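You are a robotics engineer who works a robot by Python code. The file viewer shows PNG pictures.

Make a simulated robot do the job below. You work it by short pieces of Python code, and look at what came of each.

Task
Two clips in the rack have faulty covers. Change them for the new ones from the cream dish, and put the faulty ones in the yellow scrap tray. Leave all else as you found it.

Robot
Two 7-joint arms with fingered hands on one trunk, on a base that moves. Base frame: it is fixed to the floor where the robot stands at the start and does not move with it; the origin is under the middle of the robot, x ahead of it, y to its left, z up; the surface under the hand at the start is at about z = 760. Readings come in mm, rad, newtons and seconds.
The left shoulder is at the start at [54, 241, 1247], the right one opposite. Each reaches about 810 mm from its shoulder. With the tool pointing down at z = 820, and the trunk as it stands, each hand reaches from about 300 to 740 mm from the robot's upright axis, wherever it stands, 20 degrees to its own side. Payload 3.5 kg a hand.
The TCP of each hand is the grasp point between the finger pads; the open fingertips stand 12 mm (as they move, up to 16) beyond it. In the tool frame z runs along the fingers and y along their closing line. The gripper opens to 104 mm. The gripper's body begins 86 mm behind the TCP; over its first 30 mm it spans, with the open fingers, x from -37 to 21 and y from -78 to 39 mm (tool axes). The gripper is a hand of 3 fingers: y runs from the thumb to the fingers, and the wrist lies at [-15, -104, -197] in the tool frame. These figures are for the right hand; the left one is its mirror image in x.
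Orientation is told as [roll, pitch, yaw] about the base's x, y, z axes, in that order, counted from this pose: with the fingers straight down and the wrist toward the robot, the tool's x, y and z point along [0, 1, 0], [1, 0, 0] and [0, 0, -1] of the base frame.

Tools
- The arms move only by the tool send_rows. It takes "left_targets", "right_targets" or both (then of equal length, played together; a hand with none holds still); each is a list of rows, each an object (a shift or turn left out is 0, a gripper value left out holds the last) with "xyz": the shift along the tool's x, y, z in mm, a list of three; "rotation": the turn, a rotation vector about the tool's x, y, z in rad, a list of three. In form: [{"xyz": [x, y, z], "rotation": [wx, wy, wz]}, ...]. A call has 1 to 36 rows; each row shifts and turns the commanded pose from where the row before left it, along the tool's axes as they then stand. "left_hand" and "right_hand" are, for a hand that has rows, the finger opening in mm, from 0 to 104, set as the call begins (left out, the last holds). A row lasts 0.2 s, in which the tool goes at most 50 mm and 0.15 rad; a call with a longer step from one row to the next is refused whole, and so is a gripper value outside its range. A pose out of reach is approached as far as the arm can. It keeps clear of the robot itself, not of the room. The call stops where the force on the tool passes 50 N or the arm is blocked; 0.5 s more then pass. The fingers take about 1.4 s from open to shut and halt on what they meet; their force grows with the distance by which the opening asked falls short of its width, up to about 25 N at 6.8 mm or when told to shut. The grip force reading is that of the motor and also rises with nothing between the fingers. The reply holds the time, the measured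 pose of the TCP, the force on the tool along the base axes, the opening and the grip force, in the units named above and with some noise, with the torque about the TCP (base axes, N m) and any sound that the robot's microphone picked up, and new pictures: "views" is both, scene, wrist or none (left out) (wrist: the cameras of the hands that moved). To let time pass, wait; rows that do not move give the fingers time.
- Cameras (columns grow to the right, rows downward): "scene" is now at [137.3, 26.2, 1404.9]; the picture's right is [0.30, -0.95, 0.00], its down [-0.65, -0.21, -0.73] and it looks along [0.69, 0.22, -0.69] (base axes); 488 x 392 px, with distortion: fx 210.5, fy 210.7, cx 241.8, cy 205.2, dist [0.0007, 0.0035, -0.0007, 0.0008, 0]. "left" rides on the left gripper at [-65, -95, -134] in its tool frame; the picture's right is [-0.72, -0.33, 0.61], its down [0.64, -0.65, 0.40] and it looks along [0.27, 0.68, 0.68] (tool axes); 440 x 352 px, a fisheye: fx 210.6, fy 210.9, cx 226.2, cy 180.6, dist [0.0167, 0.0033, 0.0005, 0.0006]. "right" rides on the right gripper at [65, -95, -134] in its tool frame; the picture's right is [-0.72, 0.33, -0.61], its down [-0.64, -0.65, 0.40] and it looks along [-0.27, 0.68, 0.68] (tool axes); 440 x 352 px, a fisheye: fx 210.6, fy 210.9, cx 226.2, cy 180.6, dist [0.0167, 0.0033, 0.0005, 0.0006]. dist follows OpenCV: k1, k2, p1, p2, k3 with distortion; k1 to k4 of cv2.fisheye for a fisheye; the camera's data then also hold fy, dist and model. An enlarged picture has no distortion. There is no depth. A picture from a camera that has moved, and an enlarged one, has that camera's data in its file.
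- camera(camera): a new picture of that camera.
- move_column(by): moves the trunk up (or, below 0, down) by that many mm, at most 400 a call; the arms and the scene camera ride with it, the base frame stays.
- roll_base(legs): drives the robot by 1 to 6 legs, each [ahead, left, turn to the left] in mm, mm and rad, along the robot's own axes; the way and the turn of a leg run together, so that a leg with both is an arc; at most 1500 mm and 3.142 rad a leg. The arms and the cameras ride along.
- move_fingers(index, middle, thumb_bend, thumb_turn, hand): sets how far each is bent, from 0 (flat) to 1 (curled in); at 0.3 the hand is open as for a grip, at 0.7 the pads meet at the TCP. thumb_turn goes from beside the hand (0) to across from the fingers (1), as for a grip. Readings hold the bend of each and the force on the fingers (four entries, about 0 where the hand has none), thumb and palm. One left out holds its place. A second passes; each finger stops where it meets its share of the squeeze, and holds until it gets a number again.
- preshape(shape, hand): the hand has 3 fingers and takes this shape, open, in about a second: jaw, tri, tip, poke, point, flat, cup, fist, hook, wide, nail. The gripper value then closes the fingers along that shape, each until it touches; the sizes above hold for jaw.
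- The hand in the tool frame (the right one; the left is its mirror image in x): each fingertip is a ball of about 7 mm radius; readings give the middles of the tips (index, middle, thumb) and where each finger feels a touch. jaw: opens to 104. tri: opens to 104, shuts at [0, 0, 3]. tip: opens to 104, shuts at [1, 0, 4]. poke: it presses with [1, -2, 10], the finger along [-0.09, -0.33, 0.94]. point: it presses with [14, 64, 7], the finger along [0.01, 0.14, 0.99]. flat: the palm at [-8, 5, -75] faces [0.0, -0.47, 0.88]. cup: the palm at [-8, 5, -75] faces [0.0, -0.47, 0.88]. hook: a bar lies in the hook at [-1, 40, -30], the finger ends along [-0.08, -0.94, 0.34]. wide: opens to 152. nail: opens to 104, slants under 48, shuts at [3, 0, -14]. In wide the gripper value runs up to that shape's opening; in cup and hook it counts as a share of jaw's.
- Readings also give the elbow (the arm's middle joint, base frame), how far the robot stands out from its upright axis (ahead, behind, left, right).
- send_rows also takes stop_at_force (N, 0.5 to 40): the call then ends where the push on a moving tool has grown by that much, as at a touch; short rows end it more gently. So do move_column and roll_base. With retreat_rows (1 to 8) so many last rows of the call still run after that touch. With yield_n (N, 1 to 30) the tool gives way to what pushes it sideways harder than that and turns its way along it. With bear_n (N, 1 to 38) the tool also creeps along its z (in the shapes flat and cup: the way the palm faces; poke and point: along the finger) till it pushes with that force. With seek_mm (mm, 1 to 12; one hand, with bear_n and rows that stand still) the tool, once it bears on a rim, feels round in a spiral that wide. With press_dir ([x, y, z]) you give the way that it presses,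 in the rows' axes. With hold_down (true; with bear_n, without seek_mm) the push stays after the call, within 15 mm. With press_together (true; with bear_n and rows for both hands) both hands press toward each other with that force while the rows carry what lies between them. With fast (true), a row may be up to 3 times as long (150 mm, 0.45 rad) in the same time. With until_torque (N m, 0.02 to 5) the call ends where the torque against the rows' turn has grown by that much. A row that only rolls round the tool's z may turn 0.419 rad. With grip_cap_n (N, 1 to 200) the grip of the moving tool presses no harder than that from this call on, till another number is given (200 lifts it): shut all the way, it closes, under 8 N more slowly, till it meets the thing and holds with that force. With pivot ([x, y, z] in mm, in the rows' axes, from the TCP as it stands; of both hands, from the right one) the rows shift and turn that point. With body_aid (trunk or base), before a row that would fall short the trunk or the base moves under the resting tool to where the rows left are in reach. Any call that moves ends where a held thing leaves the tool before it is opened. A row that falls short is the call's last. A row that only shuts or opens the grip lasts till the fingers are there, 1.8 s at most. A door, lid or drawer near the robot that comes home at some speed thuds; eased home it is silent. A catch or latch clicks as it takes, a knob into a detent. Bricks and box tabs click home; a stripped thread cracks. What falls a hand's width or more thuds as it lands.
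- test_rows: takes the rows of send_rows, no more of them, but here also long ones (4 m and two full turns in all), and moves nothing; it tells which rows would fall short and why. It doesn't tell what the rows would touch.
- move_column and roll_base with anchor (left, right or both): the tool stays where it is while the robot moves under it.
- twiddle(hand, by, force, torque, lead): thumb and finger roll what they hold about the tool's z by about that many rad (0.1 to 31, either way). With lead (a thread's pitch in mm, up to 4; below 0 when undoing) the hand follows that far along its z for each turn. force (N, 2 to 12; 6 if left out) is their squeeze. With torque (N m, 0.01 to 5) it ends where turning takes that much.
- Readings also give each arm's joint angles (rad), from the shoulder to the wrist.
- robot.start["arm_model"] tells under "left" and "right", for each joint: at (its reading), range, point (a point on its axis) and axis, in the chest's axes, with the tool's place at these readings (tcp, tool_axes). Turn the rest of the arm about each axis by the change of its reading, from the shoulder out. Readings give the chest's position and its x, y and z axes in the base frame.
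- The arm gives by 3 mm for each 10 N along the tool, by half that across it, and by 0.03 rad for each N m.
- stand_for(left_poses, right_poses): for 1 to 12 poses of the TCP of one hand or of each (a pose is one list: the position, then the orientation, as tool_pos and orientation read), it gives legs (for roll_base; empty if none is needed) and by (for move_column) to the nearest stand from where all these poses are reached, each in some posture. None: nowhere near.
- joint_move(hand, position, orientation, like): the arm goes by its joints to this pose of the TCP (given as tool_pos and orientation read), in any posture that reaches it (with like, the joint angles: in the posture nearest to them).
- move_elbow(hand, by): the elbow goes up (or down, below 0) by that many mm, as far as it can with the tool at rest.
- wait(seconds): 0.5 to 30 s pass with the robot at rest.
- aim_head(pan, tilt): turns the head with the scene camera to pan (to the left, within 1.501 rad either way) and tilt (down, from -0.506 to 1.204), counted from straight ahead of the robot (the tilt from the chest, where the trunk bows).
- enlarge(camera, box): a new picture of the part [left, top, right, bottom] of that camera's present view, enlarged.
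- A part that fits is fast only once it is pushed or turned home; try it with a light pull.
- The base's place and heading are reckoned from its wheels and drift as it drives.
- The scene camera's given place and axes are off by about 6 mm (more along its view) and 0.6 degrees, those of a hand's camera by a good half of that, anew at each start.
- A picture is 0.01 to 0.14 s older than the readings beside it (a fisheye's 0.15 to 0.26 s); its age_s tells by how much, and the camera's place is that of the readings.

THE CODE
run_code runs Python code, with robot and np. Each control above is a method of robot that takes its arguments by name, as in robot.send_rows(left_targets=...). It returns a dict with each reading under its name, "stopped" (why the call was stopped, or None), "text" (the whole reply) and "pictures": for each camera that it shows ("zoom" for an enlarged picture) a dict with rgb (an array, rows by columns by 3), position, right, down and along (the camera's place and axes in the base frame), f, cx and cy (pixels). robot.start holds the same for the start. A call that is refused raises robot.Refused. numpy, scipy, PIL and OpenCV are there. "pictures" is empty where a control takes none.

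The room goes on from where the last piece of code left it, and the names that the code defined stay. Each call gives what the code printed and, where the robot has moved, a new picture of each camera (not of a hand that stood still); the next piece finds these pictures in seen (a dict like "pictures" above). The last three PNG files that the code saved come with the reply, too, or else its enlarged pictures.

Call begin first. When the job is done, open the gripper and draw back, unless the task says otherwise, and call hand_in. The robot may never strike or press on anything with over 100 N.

Request:
begin()

```text
The code runs in /workdir/runs/start0.
time_s: 0.0
left_tool_pos: [308.0, 427.6, 893.2]
left_orientation: [-0.002, -0.001, 0.001]
left_wrist_force: [0.0, 0.2, 0.4]
left_torque: [-0.01, 0.03, -0.01]
left_width: 103.5
left_grip_force: 0.0
left_shape: jaw
left_bend: [0.3, 0.3, 0.3, 0.97]
left_finger forces: [0.1, 0.0, 0.0, 0.0, 0.0, 0.1]
left_fingertips: [[-5.7, 57.9, 2.5], [11.2, 59.2, 3.9], [0.0, -59.2, 1.4]]
left_joint angles: [-0.501, 0.541, 0.616, 2.278, 0.812, -1.23, -0.045]
left_elbow: [-66.2, 410.4, 1028.1]
right_tool_pos: [466.3, 80.3, 990.9]
right_orientation: [0.0, 0.001, -0.002]
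right_wrist_force: [-0.2, 0.5, -0.5]
right_torque: [-0.03, 0.02, 0.01]
right_width: 103.6
right_grip_force: 0.1
right_shape: jaw
right_bend: [0.3, 0.3, 0.3, 0.97]
right_finger forces: [0.0, 0.0, 0.0, 0.0, 0.0, 0.1]
right_fingertips: [[5.4, 58.8, 2.8], [-11.8, 59.1, 4.1], [0.1, -59.0, 2.0]]
right_joint angles: [1.215, -0.03, -1.304, 1.641, -2.683, 1.78, -1.765]
right_elbow: [332.4, -206.1, 1119.8]
trunk travel left (down, up): [-343.0, 411.0]
robot x, y, heading: [-1.6, 0.0, -0.003]
stands out: [542.0, 240.0, 496.0, 297.0]
chest position: [34.5, 0.2, 1248.6]
chest axes: [[0.9954, 0.0, -0.0956], [0.0, 1.0, 0.0], [0.0956, 0.0, 0.9954]]
head pan, tilt: [0.307, 0.756]
at 0 s; pictures: scene, right, left
```

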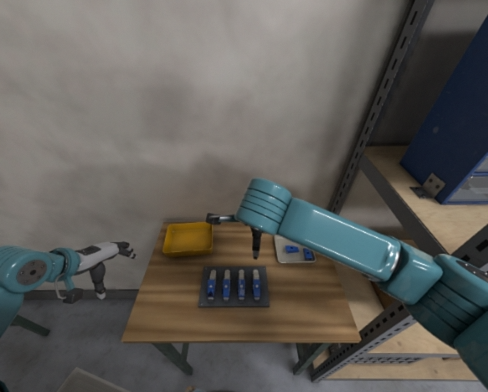

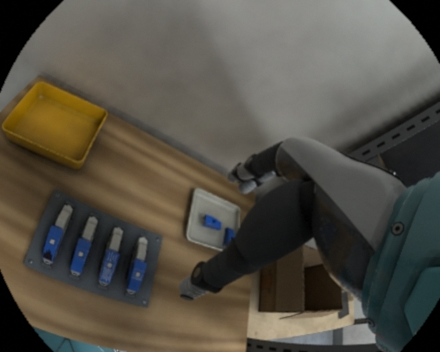

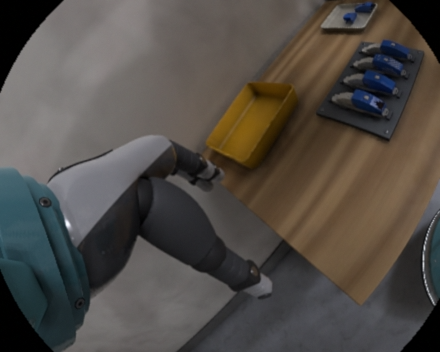

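```python
from PIL import Image
print(robot.start.keys())
for k,v in robot.start['pictures'].items():
    print(k,{a:(b if a!='rgb' else b.shape) for a,b in v.items()})
r=robot.enlarge(camera='scene',box=[190,255,280,320]); z1=r['pictures']['zoom']; print(r['text'])
r=robot.enlarge(camera='right',box=[15,180,175,315]); z2=r['pictures']['zoom']; print(r['text'])
r=robot.enlarge(camera='right',box=[175,180,255,260]); z3=r['pictures']['zoom']; print(r['text'])
print({a:(b if a!='rgb' else b.shape) for a,b in z3.items()})
```

```text
dict_keys(['stopped', 'text', 'time_s', 'left_tool_pos', 'left_orientation', 'left_wrist_force', 'left_torque', 'left_width', 'left_grip_force', 'left_shape', 'left_bend', 'left_finger forces', 'left_fingertips', 'left_joint angles', 'left_elbow', 'right_tool_pos', 'right_orientation', 'right_wrist_force', 'right_torque', 'right_width', 'right_grip_force', 'right_shape', 'right_bend', 'right_finger forces', 'right_fingertips', 'right_joint angles', 'right_elbow', 'trunk travel left (down, up)', 'robot x, y, heading', 'stands out', 'chest position', 'chest axes', 'head pan, tilt', 'pictures', 'arm_model'])
scene {'position': array([ 137.3,   26.2, 1404.9]), 'right': array([ 0.302 , -0.9533,  0.    ]), 'down': array([-0.6532, -0.2069, -0.7284]), 'along': array([ 0.6943,  0.22  , -0.6852]), 'f': 210.5, 'cx': 241.8, 'cy': 205.2, 'fy': 210.7, 'dist': array([ 0.0007,  0.0035, -0.0007,  0.0008,  0.    ]), 'model': 'radial', 'age_s': 0.114, 'rgb': (392, 488, 3)}
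right {'position': array([ 370.5,  145.6, 1124.6]), 'right': array([ 0.327 , -0.7195,  0.6127]), 'down': array([-0.6533, -0.6406, -0.4036]), 'along': array([ 0.6829, -0.2683, -0.6795]), 'f': 210.6, 'cx': 226.2, 'cy': 180.6, 'fy': 210.9, 'dist': array([0.0167, 0.0033, 0.0005, 0.0006]), 'model': 'fisheye', 'age_s': 0.199, 'rgb': (352, 440, 3)}
left {'position': array([ 212.1,  362.9, 1027.8]), 'right': array([-0.3264, -0.7198, -0.6127]), 'down': array([-0.6526,  0.6405, -0.4047]), 'along': array([ 0.6837,  0.2678, -0.6788]), 'f': 210.6, 'cx': 226.2, 'cy': 180.6, 'fy': 210.9, 'dist': array([0.0167, 0.0033, 0.0005, 0.0006]), 'model': 'fisheye', 'age_s': 0.172, 'rgb': (352, 440, 3)}
5.42 times; it has an f, cx and cy of its own
0.97 times; it has an f, cx and cy of its own
5.15 times; it has an f, cx and cy of its own
{'position': array([ 370.5,  145.6, 1124.6]), 'right': array([ 0.327 , -0.7195,  0.6127]), 'down': array([-0.6533, -0.6406, -0.4036]), 'along': array([ 0.6829, -0.2683, -0.6795]), 'f': 1085.4, 'cx': 282.6, 'cy': 3.1, 'age_s': 0.199, 'rgb': (440, 440, 3)}
at 0 s; pictures: 002_zoom.png, 003_zoom.png, 004_zoom.png
```

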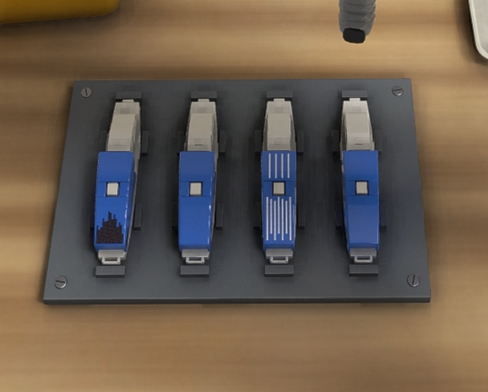

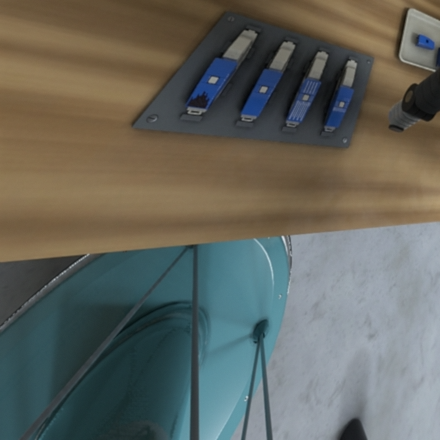

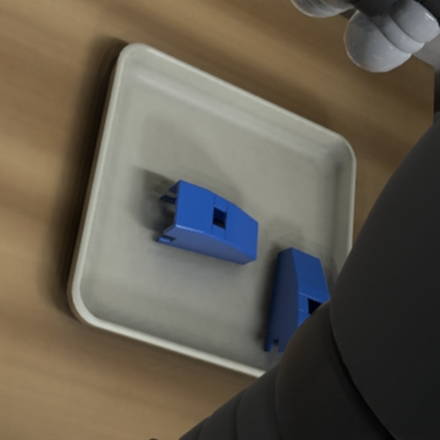

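```python
def up(img,s=2):
    return Image.fromarray(img).resize((int(img.shape[1]*s),int(img.shape[0]*s)),Image.LANCZOS)
r=robot.enlarge(camera='right',box=[30,195,110,285]); a=r['pictures']['zoom']; print(r['text'])
r=robot.enlarge(camera='right',box=[85,215,165,305]); b=r['pictures']['zoom']; print(r['text'])
r=robot.enlarge(camera='left',box=[325,35,420,130]); c=r['pictures']['zoom']; print(r['text'])
up(a['rgb']).save('a.png');up(b['rgb']).save('b.png');up(c['rgb']).save('c.png')
```

```text
2.42 times; it has an f, cx and cy of its own
3.32 times; it has an f, cx and cy of its own
1.85 times; it has an f, cx and cy of its own
at 0 s; pictures: a.png, b.png, c.png
```

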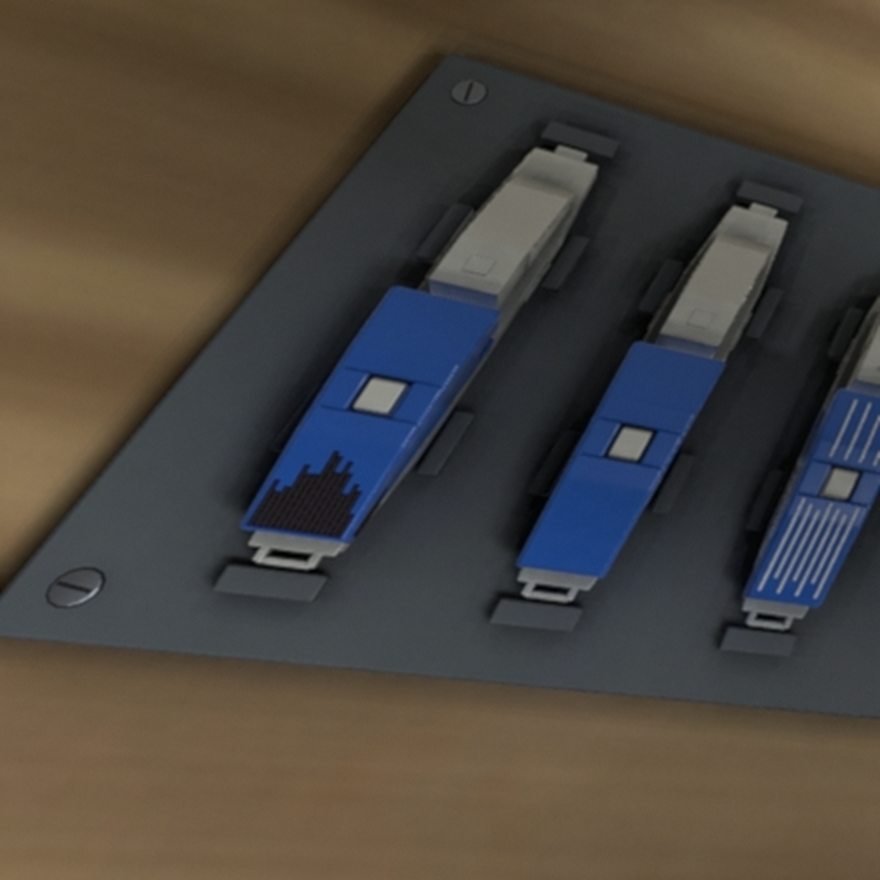

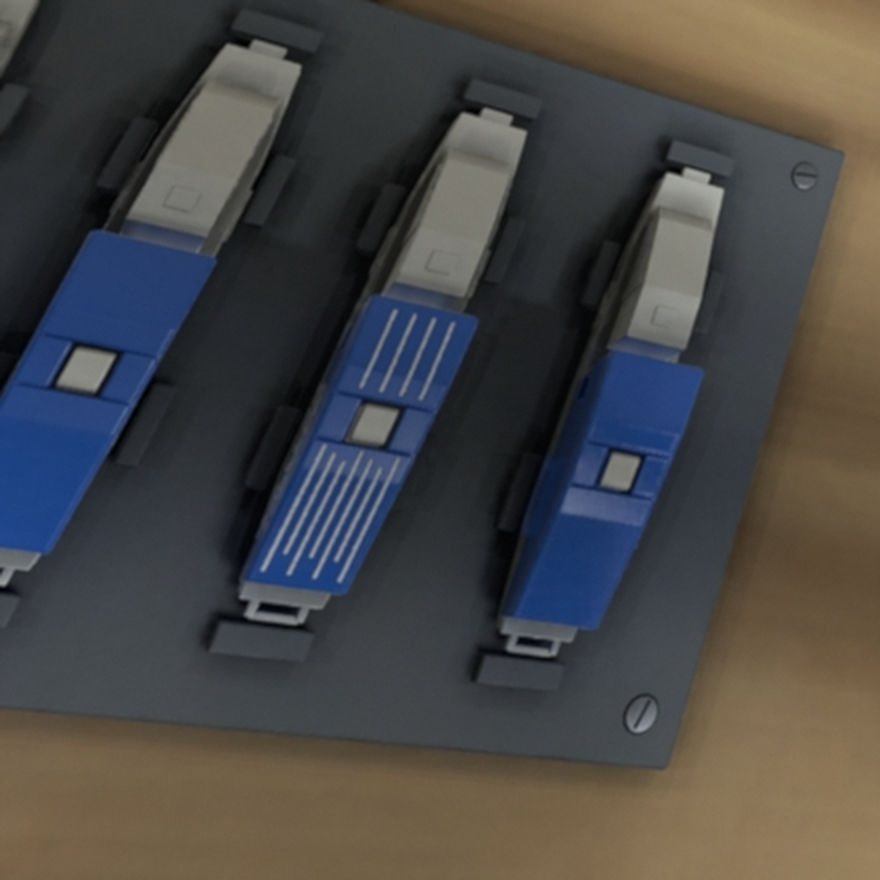

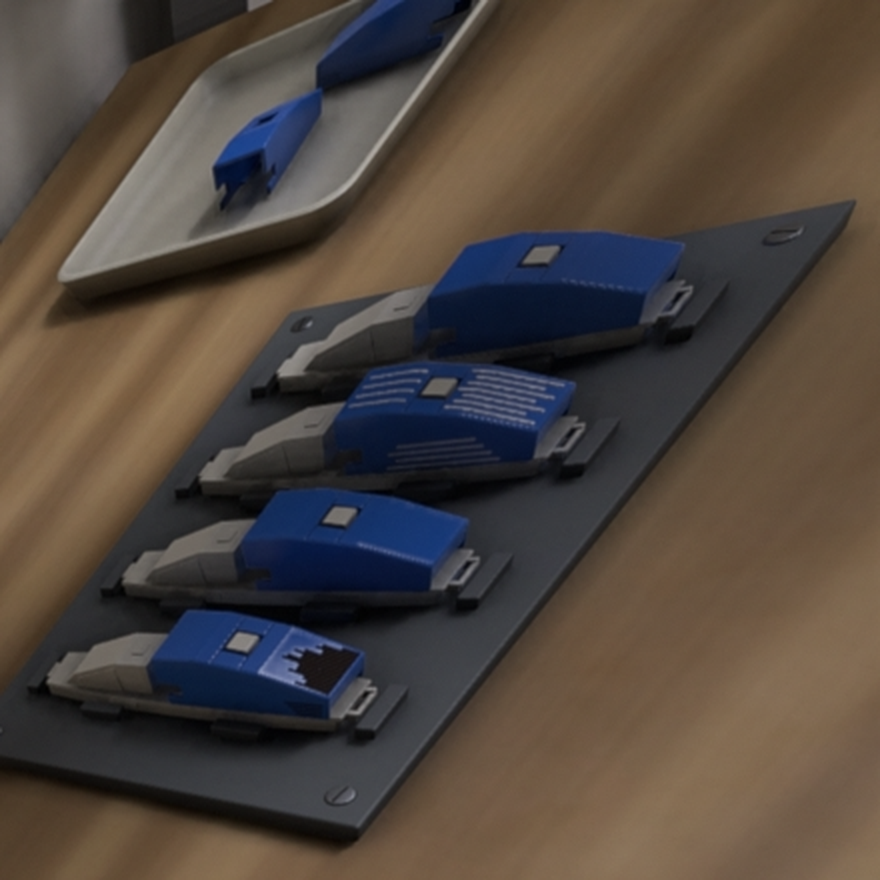

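```python
import cv2
from scipy.spatial.transform import Rotation as Rot
R0=np.array([[0,1,0],[1,0,0],[0,0,-1]],float).T
def o2R(o): return Rot.from_euler('xyz',o).as_matrix()@R0
def R2o(R): return Rot.from_matrix(R@R0.T).as_euler('xyz')
def ray(p,u,v):
    fx=p['f'];fy=p.get('fy',fx)
    x=(u-p['cx'])/fx;y=(v-p['cy'])/fy
    m=p.get('model',None)
    if m=='fisheye':
        td=np.hypot(x,y);k=p['dist'];t=td
        for _ in range(20):
            t=td/(1+k[0]*t**2+k[1]*t**4+k[2]*t**6+k[3]*t**8)
        s=np.sin(t)/td if td>1e-9 else 1
        d=np.array([x*s,y*s,np.cos(t)])
    elif m=='radial':
        K=np.array([[fx,0,p['cx']],[0,fy,p['cy']],[0,0,1]])
        q=cv2.undistortPoints(np.array([[[u,v]]],float),K,np.array(p['dist']))[0,0]
        d=np.array([q[0],q[1],1])
    else: d=np.array([x,y,1])
    d=d[0]*p['right']+d[1]*p['down']+d[2]*p['along']
    return np.array(p['position'],float),d/np.linalg.norm(d)
def onz(p,u,v,z):
    o,d=ray(p,u,v); return o+d*(z-o[2])/d[2]
def proj(p,X):
    X=np.array(X,float)-p['position']
    c=np.array([X@p['right'],X@p['down'],X@p['along']])
    fx=p['f'];fy=p.get('fy',fx)
    if p.get('model')=='fisheye':
        r=np.hypot(c[0],c[1]);t=np.arctan2(r,c[2]);k=p['dist']
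        td=t*(1+k[0]*t**2+k[1]*t**4+k[2]*t**6+k[3]*t**8)
        return np.array([p['cx']+fx*td*c[0]/r,p['cy']+fy*td*c[1]/r])
    return np.array([p['cx']+fx*c[0]/c[2],p['cy']+fy*c[1]/c[2]])
def tri(*obs):
    A=np.zeros((3,3));b=np.zeros(3);rs=[]
    for p,u,v in obs:
        o,d=ray(p,u,v);M=np.eye(3)-np.outer(d,d);A+=M;b+=M@o;rs.append((M,o))
    X=np.linalg.solve(A,b)
    return X,[round(float(np.linalg.norm(M@(X-o))),2) for M,o in rs]
np.set_printoptions(precision=2,suppress=True,linewidth=160)
# buttons
print('btn1',tri((z1,112.5,188),(a,380/2,396/2),(c,243/2,642/2)))
print('btn2',tri((z1,195.5,188),(a,631/2,443/2),(b,87/2,369/2),(c,340/2,516/2)))
print('btn3',tri((z1,278.5,188),(a,839/2,484/2),(b,374/2,425/2),(c,440/2,387/2)))
print('btn4',tri((z1,361.5,188),(b,620/2,471/2),(c,541/2,255/2)))
print('screw NL',tri((z1,61,282),(a,76/2,587/2),(c,340/2,795/2)))
print('screw FL',tri((z1,86,92),(a,468/2,92/2)))
print('screw NR',tri((z1,413,281),(b,642/2,713/2),(c,783/2,235/2)))
print('screw FR',tri((z1,398,91),(b,804/2,176/2),(c,302/2,324/2)))
S=robot.start['pictures']['scene']
for n,uv in dict(trayNL=(163,253),trayNR=(212,250),trayFL=(167,224),trayFR=(213,223),dishNL=(278,263),dishNR=(315,262),tabNL=(122,341),tabNR=(360,341),tabFL=(163,222)).items():
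    print(n,onz(S,*uv,760 if 'tab' in n else 780))
print(robot.start['arm_model'])
```

```text
btn1 (array([388.81, 206.78, 789.52]), [3.0, 2.88, 1.35])
btn2 (array([401.53, 162.54, 790.42]), [3.82, 1.95, 1.97, 1.76])
btn3 (array([414.85, 118.39, 790.72]), [4.25, 2.2, 2.04, 1.64])
btn4 (array([429.73,  73.72, 790.01]), [3.51, 3.16, 1.04])
screw NL (array([342.62, 220.87, 762.3 ]), [3.18, 2.94, 1.58])
screw FL (array([445.78, 248.78, 780.85]), [1.03, 1.03])
screw NR (array([399.77,  35.72, 762.88]), [3.89, 3.27, 1.21])
screw FR (array([509.77,  69.72, 762.72]), [3.9, 3.66, 0.83])
trayNL [455.21 415.73 780.  ]
trayNR [518.5  257.55 780.  ]
trayFL [577.49 476.4  780.  ]
trayFR [637.5  304.86 780.  ]
dishNL [537.61  25.75 780.  ]
dishNR [579.   -92.17 780.  ]
tabNL [193.86 377.7  760.  ]
tabNR [ 384.86 -223.41  760.  ]
tabFL [596.2  512.57 760.  ]
{'left': {'at': [-0.50108, 0.54018, 0.61645, 2.27765, 0.81175, -1.22976, -0.0459], 'range': [[-1.15192, 2.96706], [-0.40143, 2.56563], [-2.56563, 2.56563], [0.03491, 2.51327], [-2.86234, 2.86234], [-2.00713, 2.00713], [-3.00197, 3.00197]], 'point': [[20.0, 173.5, 0.0], [20.0, 240.5, 0.0], [-17.3, 287.1, -68.1], [-79.6, 409.9, -230.6], [9.4, 434.2, -214.9], [183.6, 442.3, -141.3], [220.8, 442.3, -181.8]], 'axis': [[0.0, -1.0, 0.0], [0.877, 0.0, -0.4804], [0.412, -0.5143, 0.7521], [0.3055, -0.6997, -0.6458], [-0.9203, -0.043, -0.3888], [0.0331, -0.9989, 0.0322], [-0.6751, 0.0014, 0.7377]], 'slides': [False, False, False, False, False, False, False], 'tcp': [306.4, 426.9, -327.6], 'tool_axes': [[0.0008, 1.0, -0.0011], [0.9955, -0.0007, 0.0952], [0.0952, -0.0012, -0.9955]]}, 'right': {'at': [1.21492, -0.02897, -1.30394, 1.64131, -2.68292, 1.78006, -1.76505], 'range': [[-1.15192, 2.96706], [-0.40143, 2.56563], [-2.56563, 2.56563], [0.03491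, 2.51327], [-2.86234, 2.86234], [-2.00713, 2.00713], [-3.00197, 3.00197]], 'point': [[20.0, -173.5, 0.0], [20.0, -240.5, 0.0], [104.8, -237.9, -31.5], [304.5, -204.1, -97.7], [331.4, -115.8, -82.1], [331.3, 65.9, -29.0], [368.5, 65.9, -69.5]], 'axis': [[0.0, -1.0, 0.0], [-0.3484, 0.0, -0.9373], [0.9369, 0.0289, -0.3483], [0.3433, -0.2636, 0.9015], [-0.0004, 0.9598, 0.2808], [-0.7236, 0.1935, -0.6625], [0.6752, -0.0004, -0.7376]], 'slides': [False, False, False, False, False, False, False], 'tcp': [454.1, 80.9, -215.3], 'tool_axes': [[0.0006, 1.0, 0.0], [0.9954, -0.0006, 0.0954], [0.0954, -0.0001, -0.9954]]}}
at 0 s; pictures: none, as the robot has not moved
```

```python
ST=dict(robot.start)
def upd(r):
    for k,v in r.items():
        if k not in('pictures',): ST[k]=v
    return r
def pose(h): return np.array(ST[h+'_tool_pos'],float),o2R(ST[h+'_orientation'])
def mkrows(p0,Ra,p1,Rb,step=40,ang=0.12,n=None):
    rv=Rot.from_matrix(Ra.T@Rb).as_rotvec()
    if n is None: n=int(max(1,np.ceil(np.linalg.norm(p1-p0)/step),np.ceil(np.linalg.norm(rv)/ang)))
    rows=[];R=Ra.copy()
    for i in range(n):
        rows.append(dict(xyz=[float(x) for x in R.T@(p1-p0)/n],rotation=[float(x) for x in rv/n]))
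        R=R@Rot.from_rotvec(rv/n).as_matrix()
    return rows
def brief(h,r=None):
    print(h,'pos',ST[h+'_tool_pos'],'ori',ST[h+'_orientation'],'F',ST[h+'_wrist_force'],'T',ST[h+'_torque'],'w',ST[h+'_width'],'g',ST[h+'_grip_force'],'ff',ST[h+'_finger forces'],'| stop:',ST['stopped'])
def goto(h,p=None,R=None,step=40,ang=0.12,test=False,quiet=False,**kw):
    p0,Ra=pose(h)
    p=p0 if p is None else np.array(p,float); R=Ra if R is None else R
    rows=mkrows(p0,Ra,p,R,step,ang)
    if test:
        r=robot.test_rows(**{h+'_targets':rows}); print(r['text']); return r
    while rows:
        r=upd(robot.send_rows(**{h+'_targets':rows[:36]},**kw)); rows=rows[36:]
        if r['stopped']: break
    if not quiet: brief(h)
    return r
def Ryaw(y,pitch=0,roll=0): return o2R([roll,pitch,y])
def zoomat(cam,X,half=36,name=None,s=2):
    p=robot.camera(camera=cam)['pictures'][cam]
    u,v=proj(p,X)
    W,H=(488,392) if cam=='scene' else (440,352)
    box=[int(max(0,u-half)),int(max(0,v-half)),int(min(W,u+half)),int(min(H,v+half))]
    z=robot.enlarge(camera=cam,box=box)['pictures']['zoom']
    if name: up(z['rgb'],s).save(name)
    return z
TH=0.30
U=np.array([np.cos(TH),np.sin(TH),0]);V=np.array([-np.sin(TH),np.cos(TH),0]);Z=np.array([0,0,1.])
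print(onz(z3,220,218,782),onz(z3,315,305,782))
goto('right',[560,-90,880],Ryaw(0.0),test=True)
```

```text
[601.    -6.85 782.  ] [596.82 -61.68 782.  ]
every row is in reach
right fingertips at the last pose, as now bent (base frame): [[618.0, -83.0, 877.0], [619.0, -100.0, 876.0], [501.0, -90.0, 878.0]]
at 0 s; pictures: scene
```

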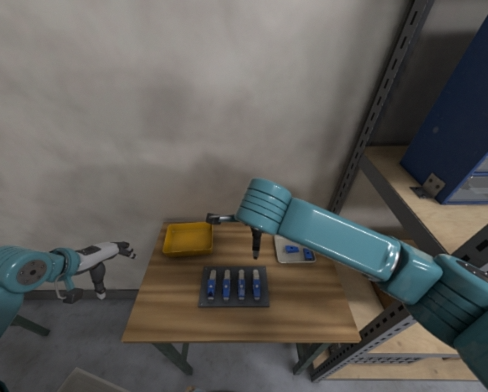

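```python
print('post near floor',onz(S,312,381,0))
r=upd(robot.aim_head(pan=-0.6,tilt=0.6)); S2=r['pictures']['scene']; up(S2['rgb']).save('a.png')
r=upd(robot.aim_head(pan=0.15,tilt=0.95)); S3=r['pictures']['scene']; up(S3['rgb']).save('b.png')
print(S2['position'],S3['position'])
```

```text
post near floor [ 409.6  -266.28    0.  ]
[ 131.3  -52.7 1418.8] [ 129.7   11.2 1389. ]
at 3 s; pictures: scene, a.png, b.png
```

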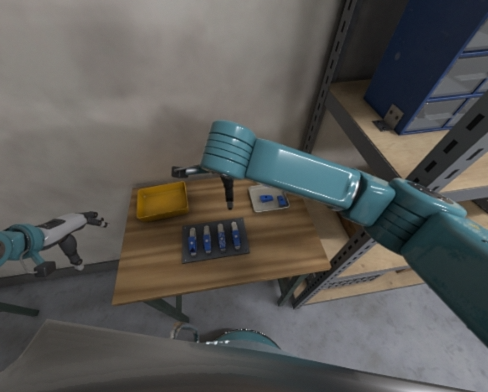

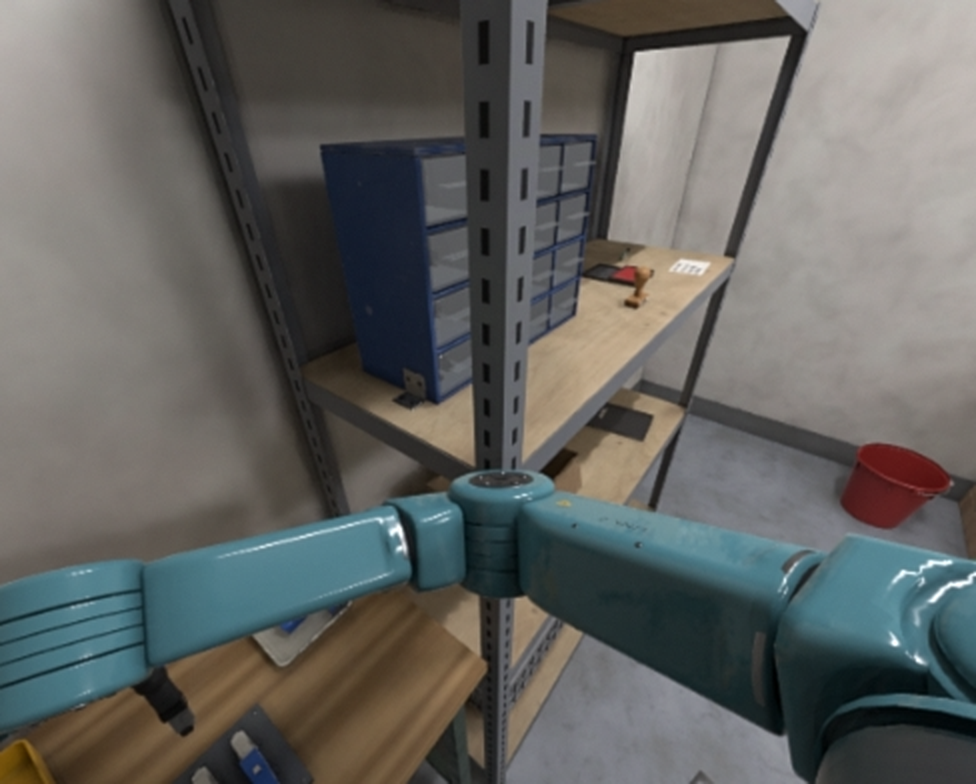

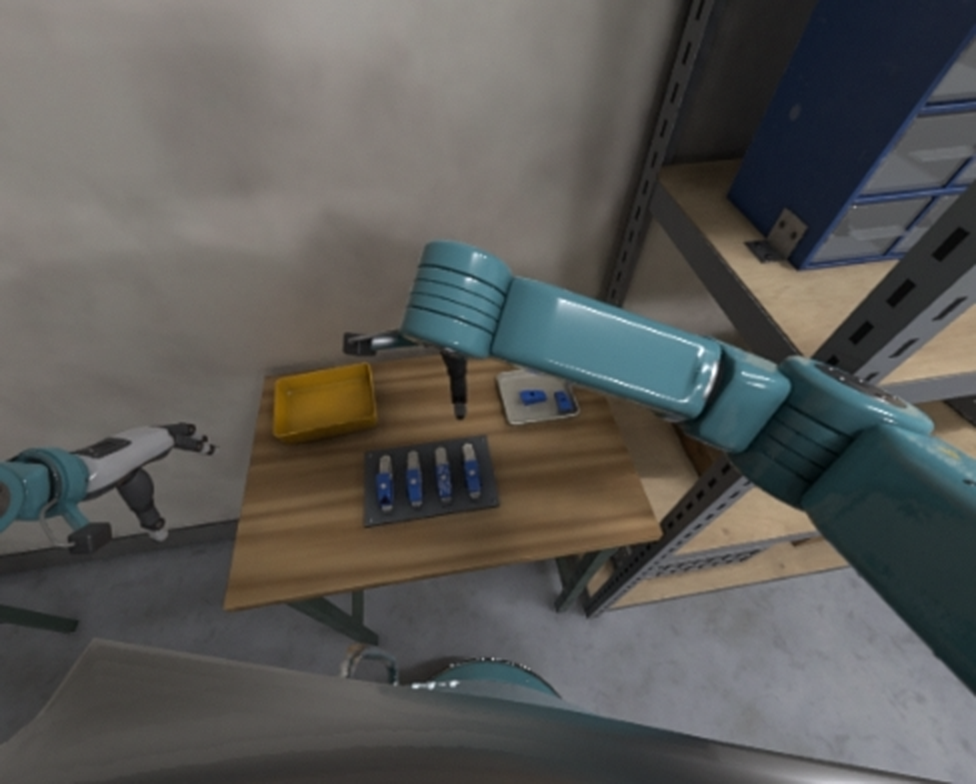

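```python
r=upd(robot.aim_head(pan=1.3,tilt=0.9)); S4=r['pictures']['scene']; up(S4['rgb']).save('a.png')
r=upd(robot.aim_head(pan=0.6,tilt=1.15)); S5=r['pictures']['scene']; up(S5['rgb']).save('b.png')
print(tri((S2,500/2,100/2),(S3,950/2,245/2)))
for uv in [(465,50),(545,50),(475,400),(525,400)]:
    o,d=ray(S2,uv[0]/2,uv[1]/2); print(np.arctan2(d[1],d[0]))
print(onz(S3,590/2,612/2,0))
```

```text
(array([  87.29,   13.16, 1410.01]), [27.89, 27.89])
-0.5666373494874191
-0.7110868141342409
-0.5764003814052437
-0.7174005341482591
[ 420.27 -270.18    0.  ]
at 6 s; pictures: scene, a.png, b.png
```

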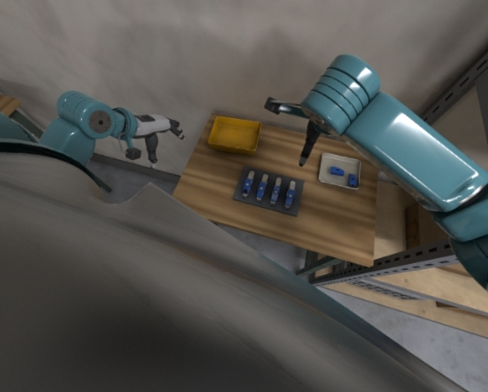

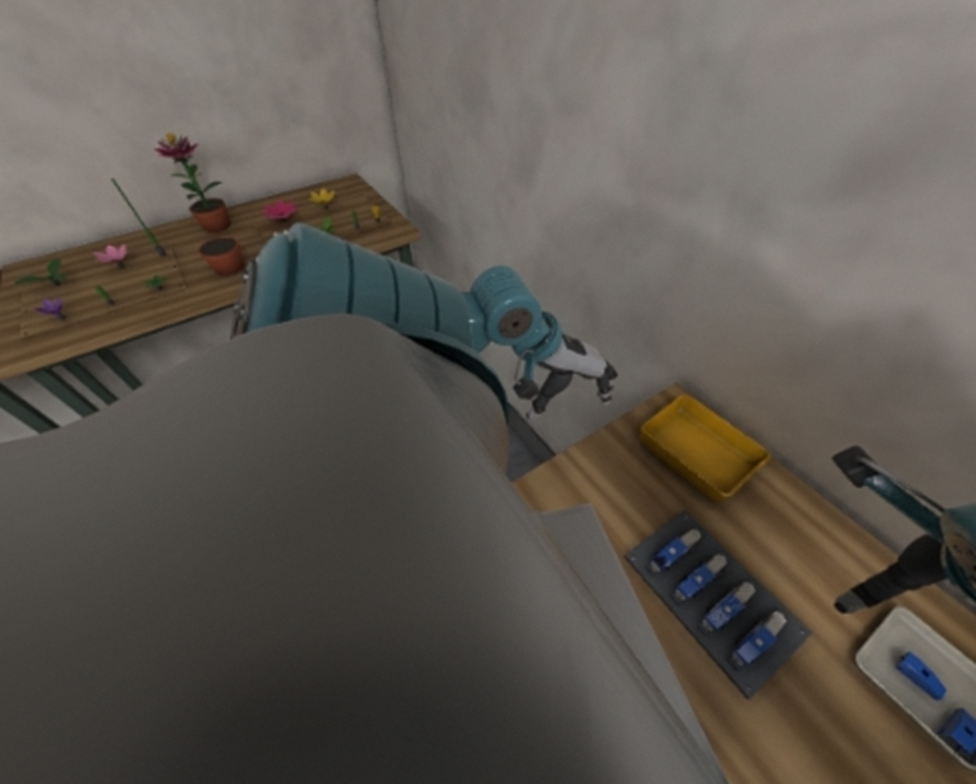

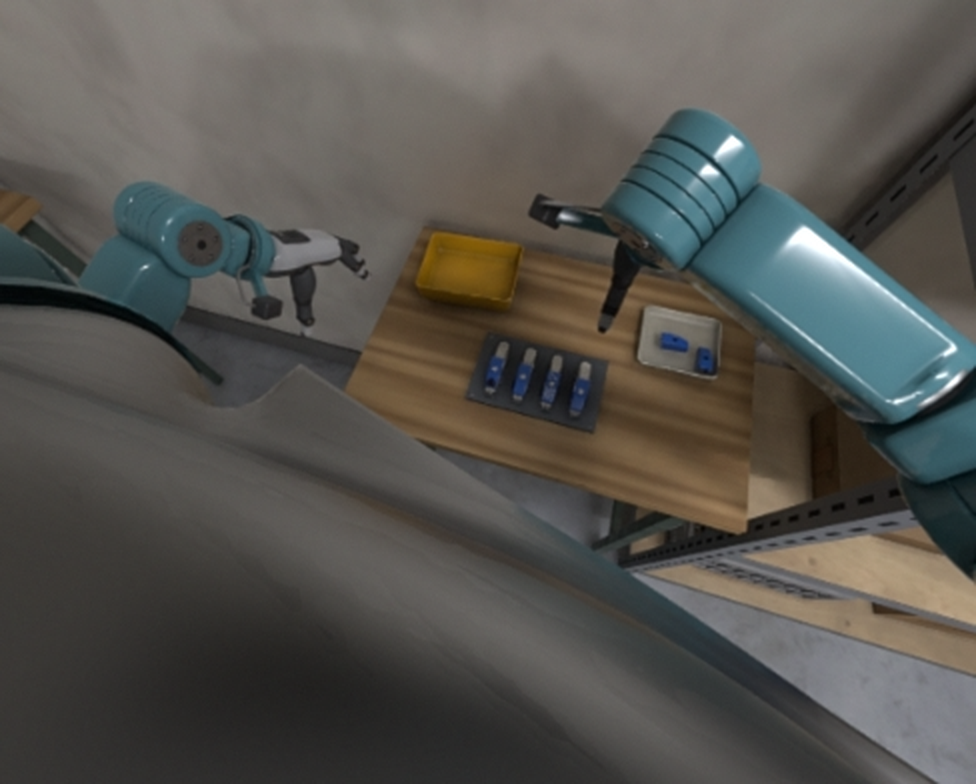

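```python
upd(robot.aim_head(pan=0.0,tilt=0.9))
r=upd(robot.roll_base(legs=[[-25,75,0],[0,0,0.30]])); print(r['text'])
```

```text
time_s: 9.9
left_tool_pos: [147.3, 572.6, 892.7]
left_orientation: [-0.002, 0.0, 0.29]
left_wrist_force: [0.3, -0.9, -0.1]
left_torque: [-0.02, -0.01, -0.01]
left_width: 103.5
left_grip_force: 0.0
left_shape: jaw
left_bend: [0.3, 0.3, 0.3, 0.97]
left_finger forces: [0.0, 0.1, 0.0, 0.1, 0.0, 0.0]
left_fingertips: [[-5.7, 57.9, 2.5], [11.2, 59.2, 3.9], [0.0, -59.2, 1.4]]
left_joint angles: [-0.501, 0.539, 0.616, 2.278, 0.812, -1.229, -0.047]
left_elbow: [-208.7, 447.9, 1026.7]
right_tool_pos: [396.7, 287.0, 991.8]
right_orientation: [0.001, 0.0, 0.289]
right_wrist_force: [-0.3, 0.0, -0.4]
right_torque: [0.03, 0.02, 0.03]
right_width: 103.6
right_grip_force: 0.1
right_shape: jaw
right_bend: [0.3, 0.3, 0.3, 0.97]
right_finger forces: [0.0, 0.0, 0.0, 0.1, 0.0, 0.0]
right_fingertips: [[5.4, 58.8, 2.8], [-11.8, 59.1, 4.1], [0.1, -59.0, 2.0]]
right_joint angles: [1.215, -0.03, -1.304, 1.641, -2.683, 1.78, -1.765]
right_elbow: [350.6, -25.4, 1125.6]
trunk travel left (down, up): [-343.0, 411.0]
robot x, y, heading: [-22.4, 76.9, 0.293]
stands out: [542.0, 240.0, 496.0, 297.0]
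chest position: [7.3, 84.6, 1248.5]
chest axes: [[0.9535, 0.2857, -0.0956], [-0.287, 0.9579, 0.0001], [0.0916, 0.0274, 0.9954]]
head pan, tilt: [0.002, 0.902]
at 10 s; pictures: scene, right, left
```

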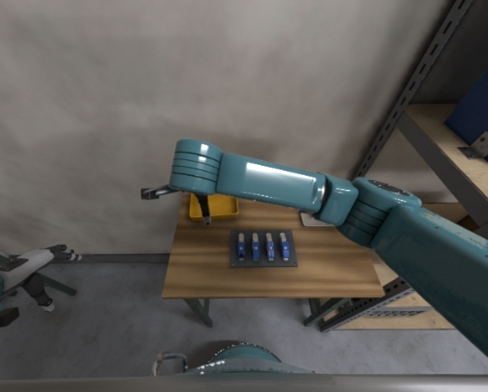

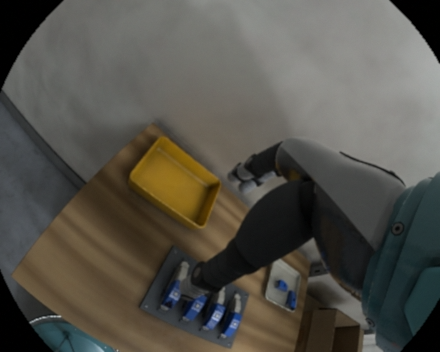

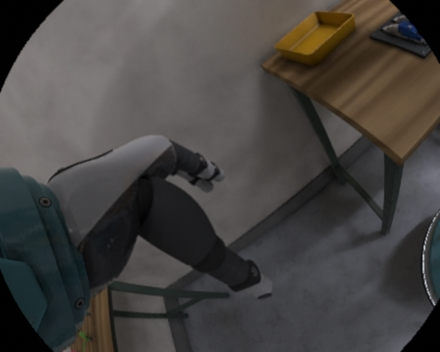

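```python
def W(u,v,z): return u*U+v*V+z*Z
def uvz(X): X=np.array(X,float); return np.array([X@U,X@V,X[2]])
POST=np.array([430,-275])
def elb(h='right'):
    e=np.array(ST[h+'_elbow']); print(h,'elbow uvz',uvz(e),'dist to post',np.linalg.norm(e[:2]-POST).round(),'q',ST[h+'_joint angles'])
for p in [W(500,0,960),W(540,-120,930),W(570,-200,900)]:
    goto('right',p,Ryaw(TH)); elb()
    if np.linalg.norm(np.array(ST['right_elbow'])[:2]-POST)<150: break
```

```text
right pos [478.7, 145.9, 959.6] ori [-0.002, -0.005, 0.3] F [0.3, 0.0, 0.2] T [0.01, 0.0, 0.0] w 103.6 g 0.1 ff [0.1, 0.1, 0.0, 0.0, 0.0, 0.0] | stop: None
right elbow uvz [ 307.95 -283.26 1151.8 ] dist to post 109.0 q [1.299, 0.499, -1.442, 1.897, -2.527, 1.487, -1.772]
at 11 s; pictures: scene, right
```

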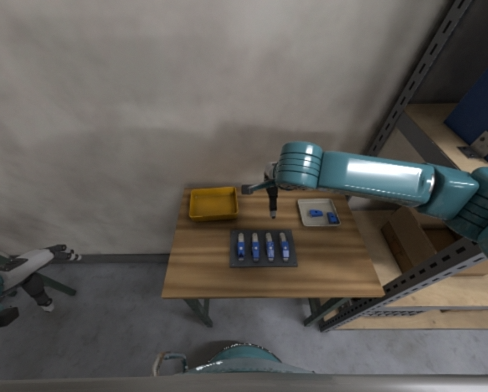

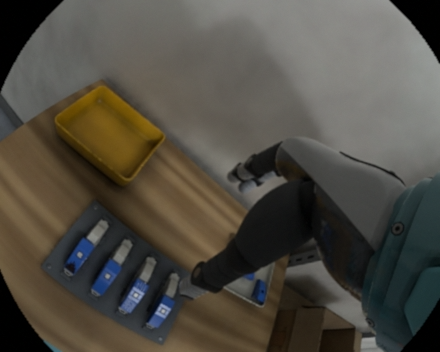

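```python
AM=robot.start['arm_model']
def chest():
    return np.array(ST['chest position']),np.array(ST['chest axes']).T
def fk(h,q):
    m=AM[h];R=np.eye(3);t=np.zeros(3);pts=[]
    for i in range(7):
        p=np.array(m['point'][i]);a=np.array(m['axis'][i]);a=a/np.linalg.norm(a)
        pts.append(R@p+t)
        Ri=Rot.from_rotvec(a*(q[i]-m['at'][i])).as_matrix()
        t=R@(p-Ri@p)+t;R=R@Ri
    c,C=chest()
    return C@(R@np.array(m['tcp'])+t)+c, C@R@np.array(m['tool_axes']).T, [C@p+c for p in pts]
p,R,pts=fk('right',ST['right_joint angles']); print(p,R2o(R),pts[3],ST['right_tool_pos'],ST['right_elbow'])
from scipy.optimize import least_squares
def ik(h,p,R,q0,w=0.02):
    rg=np.array(AM[h]['range'])
    q0=np.clip(q0,rg[:,0]+1e-3,rg[:,1]-1e-3)
    def f(q):
        pp,RR,_=fk(h,q)
        return np.r_[(pp-p)/100,Rot.from_matrix(RR@R.T).as_rotvec()*2,w*(q-q0)]
    s=least_squares(f,q0,bounds=(rg[:,0],rg[:,1]))
    return s.x,np.linalg.norm(s.fun[:6])
rng=np.random.default_rng(0)
def sols(h,p,R,n=14):
    rg=np.array(AM[h]['range']);out=[]
    for i in range(n):
        q,e=ik(h,p,R,rng.uniform(rg[:,0],rg[:,1]),w=0.003)
        if e<0.01: out.append((uvz(fk(h,q)[2][3]),q))
    for e,q in sorted(out,key=lambda x:x[0][2]): print('  elbow',e.round(),'q',q)
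print('post uv',uvz([430,-275,0]))
for nm,p,R in [('here',W(500,0,960),Ryaw(TH)),('dish y0',W(570,-210,790),Ryaw(TH)),('dish y90',W(560,-235,790),Ryaw(TH+1.57)),('clip y90',W(430,0,790),Ryaw(TH+1.57))]:
    print(nm); sols('right',p,R)
```

```text
[478.09 146.24 958.18] [-0.  -0.   0.3] [ 379.84 -178.85 1149.44] [478.7, 145.9, 959.6] [377.9, -179.6, 1151.8]
post uv [ 329.53 -389.79    0.  ]
here
  elbow [169. -40. 995.] q [ 0.43 -0.4  -0.2   1.89 -0.43 -1.64  0.04]
  elbow [ 290. -266. 1094.] q [ 1.06  0.43 -1.15  1.89  0.47 -1.62  1.16]
  elbow [ 300. -275. 1118.] q [ 1.17  0.47 -1.28  1.89 -2.6   1.56 -1.88]
  elbow [ 308. -280. 1141.] q [ 1.26  0.49 -1.39  1.89  0.6  -1.51  1.34]
  elbow [ 330. -277. 1232.] q [ 1.64  0.47 -1.84  1.89 -2.35  1.28 -1.52]
  elbow [ 333. -267. 1262.] q [ 1.76  0.44 -1.98  1.89 -2.3   1.19 -1.43]
  elbow [ 324. -177. 1374.] q [ 2.18  0.1  -2.53  1.89  0.97 -0.74  2.13]
dish y0
  elbow [ 190. -180.  978.] q [ 0.48  0.04  0.15  1.32  0.1  -1.07 -0.19]
  elbow [ 194. -157.  980.] q [ 0.5  -0.05  0.27  1.32  0.03 -1.08 -0.3 ]
  elbow [ 186. -229.  984.] q [ 0.48  0.23 -0.12  1.32  0.23 -1.04  0.05]
  elbow [ 187. -248.  990.] q [ 0.49  0.31 -0.22  1.32 -2.86  1.02 -3.  ]
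  elbow [ 239.  -67. 1029.] q [ 0.75 -0.4   0.94  1.32  2.86  1.02  2.31]
  elbow [ 329.  -67. 1174.] q [ 1.47 -0.4   2.21  1.32  2.52  0.68  1.45]
  elbow [ 341.  -91. 1199.] q [ 1.58 -0.31  2.43  1.32  2.5   0.59  1.24]
  elbow [ 314. -304. 1209.] q [ 1.61  0.54 -2.52  1.32  0.49 -0.38  1.9 ]
dish y90
clip y90
  elbow [ 167. -134.  968.] q [ 0.4  -0.09 -0.1   1.43  0.59 -1.65 -1.39]
  elbow [ 263. -297. 1078.] q [ 0.99  0.55 -1.41  1.43 -1.59  0.83  2.21]
  elbow [ 300. -292. 1135.] q [ 1.28  0.53 -1.88  1.43  1.9  -0.56 -1.  ]
  elbow [ 343. -233. 1214.] q [ 1.64  0.28 -2.54  1.43  0.1   0.29  1.22]
at 11 s; pictures: none, as the robot has not moved
```

```python
def jpath(h,q1,n=8):
    q0=np.array(ST[h+'_joint angles'])
    for s in np.linspace(0,1,n+1):
        p,R,pts=fk(h,q0+(q1-q0)*s); print('  tcp',uvz(p).round(),'wrist',uvz(pts[5]).round(),'elbow',uvz(pts[3]).round())
pt=W(520,-110,950)
q1,e=ik('right',pt,Ryaw(TH),np.array([0.43,0.0,-0.2,1.7,0.1,-1.4,0.1])); print(q1,e)
jpath('right',q1)
```

```text
[ 0.5   0.04 -0.16  1.92  0.   -1.68  0.16] 8.538599178611065e-05
  tcp [500.  -2. 958.] wrist [ 395.  -16. 1155.] elbow [ 310. -283. 1149.]
  tcp [ 441.  139. 1006.] wrist [ 393.   -5. 1170.] elbow [ 307. -268. 1125.]
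  tcp [ 405.  216. 1135.] wrist [ 393.   -2. 1183.] elbow [ 300. -252. 1101.]
  tcp [ 428.  198. 1279.] wrist [ 397.   -6. 1194.] elbow [ 290. -238. 1078.]
  tcp [ 503.  102. 1358.] wrist [ 402.  -19. 1199.] elbow [ 277. -223. 1055.]
  tcp [ 588.  -20. 1330.] wrist [ 408.  -38. 1198.] elbow [ 261. -209. 1034.]
  tcp [ 632. -108. 1210.] wrist [ 414.  -63. 1190.] elbow [ 241. -196. 1014.]
  tcp [ 607. -135. 1061.] wrist [ 417.  -92. 1172.] elbow [ 220. -182.  996.]
  tcp [ 520. -110.  950.] wrist [ 416. -125. 1147.] elbow [ 195. -169.  980.]
at 11 s; pictures: none, as the robot has not moved
```

```python
try:
    r=upd(robot.joint_move(hand='right',position=list(map(float,pt)),orientation=[0,0,TH],like=list(map(float,q1))))
    brief('right'); elb()
except robot.Refused as e: print('refused',e)
```

```text
right pos [529.3, 48.9, 949.9] ori [-0.002, 0.001, 0.296] F [-0.5, -1.3, -0.4] T [-0.02, 0.01, 0.01] w 103.7 g 0.1 ff [0.0, 0.0, 0.1, 0.1, 0.0, 0.0] | stop: None
right elbow uvz [ 198.11 -202.49  986.1 ] dist to post 229.0 q [0.524, 0.15, -0.257, 1.916, 0.087, -1.669, 0.286]
at 16 s; pictures: scene, right
```

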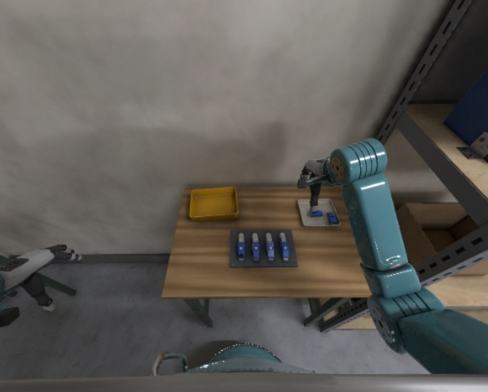

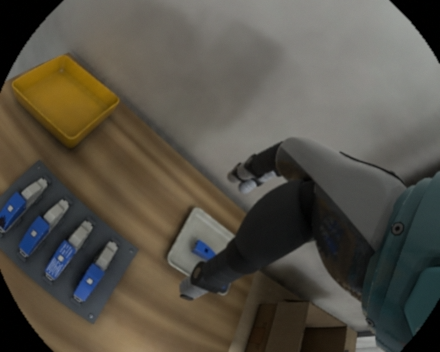

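```python
goto('right',W(590,-200,890),Ryaw(TH)); elb()
goto('right',W(610,-245,830),Ryaw(TH)); elb()
cA=np.array([601,-7,775]);cB=np.array([597,-62,775])
print(uvz(cA),uvz(cB))
zA1=zoomat('right',cA,50,'a.png'); zB1=zoomat('right',cB,50,'b.png')
```

```text
right pos [623.4, -16.8, 891.0] ori [0.003, 0.0, 0.3] F [0.3, 0.4, -0.3] T [0.02, 0.0, 0.01] w 103.7 g 0.1 ff [0.0, 0.0, 0.0, 0.0, 0.0, 0.0] | stop: None
right elbow uvz [ 217.01 -249.68 1010.  ] dist to post 180.0 q [0.62, 0.302, -0.19, 1.48, 0.288, -1.307, 0.154]
right pos [655.4, -52.4, 828.6] ori [0.003, 0.0, 0.3] F [0.6, 0.9, 0.1] T [-0.02, 0.0, 0.0] w 103.7 g 0.0 ff [0.0, 0.1, 0.1, 0.0, 0.1, 0.0] | stop: None
right elbow uvz [ 222.59 -254.97 1016.3 ] dist to post 172.0 q [0.653, 0.325, -0.171, 1.175, 0.36, -1.052, 0.021]
[ 572.09 -184.29  775.  ] [ 552.01 -235.66  775.  ]
at 18 s; pictures: scene, right, a.png, b.png
```

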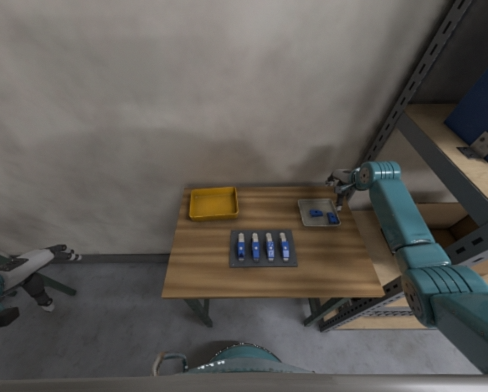

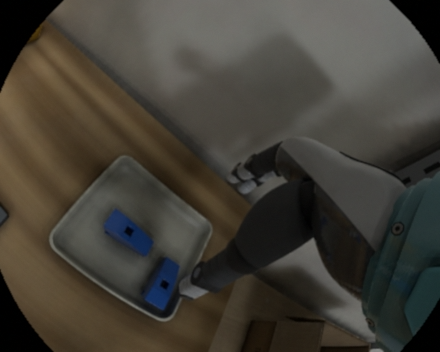

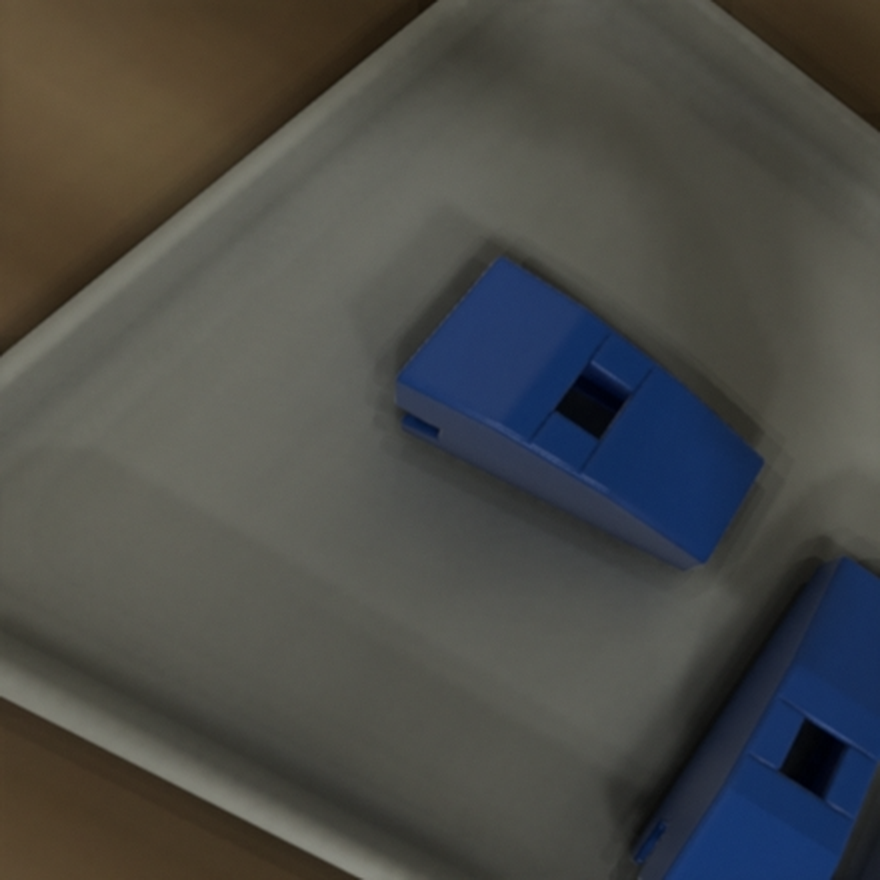

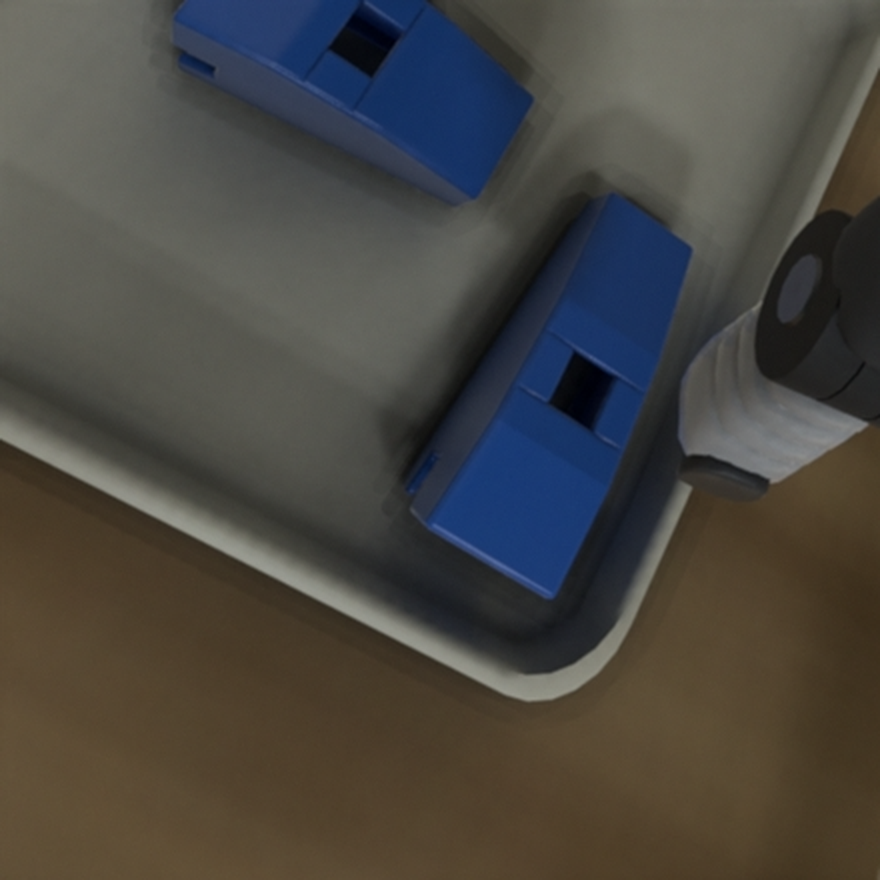

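```python
goto('right',W(560,-200,920),Ryaw(TH))
def Rzy(z,y):
    z=np.array(z,float);z/=np.linalg.norm(z);y=np.array(y,float);y-=z*(y@z);y/=np.linalg.norm(y)
    return np.array([np.cross(y,z),y,z]).T
t=np.radians(60)
RL=Rzy(-np.sin(t)*V-np.cos(t)*Z,-np.cos(t)*V+np.sin(t)*Z)
pL=W(500,110,880)
print('cam',uvz(pL+RL@np.array([-65,-95,-134])),'wrist',uvz(pL+RL@np.array([15,-104,-197])))
goto('left',W(450,330,930),Ryaw(TH-0.6),test=True)
sols('left',pL,RL)
```

```text
right pos [590.7, -25.6, 919.6] ori [-0.007, -0.001, 0.308] F [-0.3, -0.7, -0.5] T [-0.01, 0.03, 0.0] w 103.7 g 0.1 ff [0.0, 0.0, 0.0, 0.1, 0.0, 0.0] | stop: None
cam [435.   273.55 864.73] wrist [515.   332.61 888.43]
every row is in reach
left fingertips at the last pose, as now bent (base frame): [[386.0, 425.0, 928.0], [392.0, 441.0, 927.0], [276.0, 465.0, 929.0]]
  elbow [ 293.  326. 1061.] q [ 0.93 -0.03  0.71  0.2   0.98 -1.73 -2.14]
  elbow [ 293.  326. 1061.] q [ 0.94 -0.04  0.82  0.2   0.87 -1.73 -2.15]
  elbow [ 293.  327. 1061.] q [ 1.02  0.12 -1.75  0.2  -2.86 -1.57 -2.25]
  elbow [ 293.  326. 1061.] q [ 1.09  0.08 -2.57  0.2  -2.06 -1.62 -2.32]
at 19 s; pictures: scene, right
```

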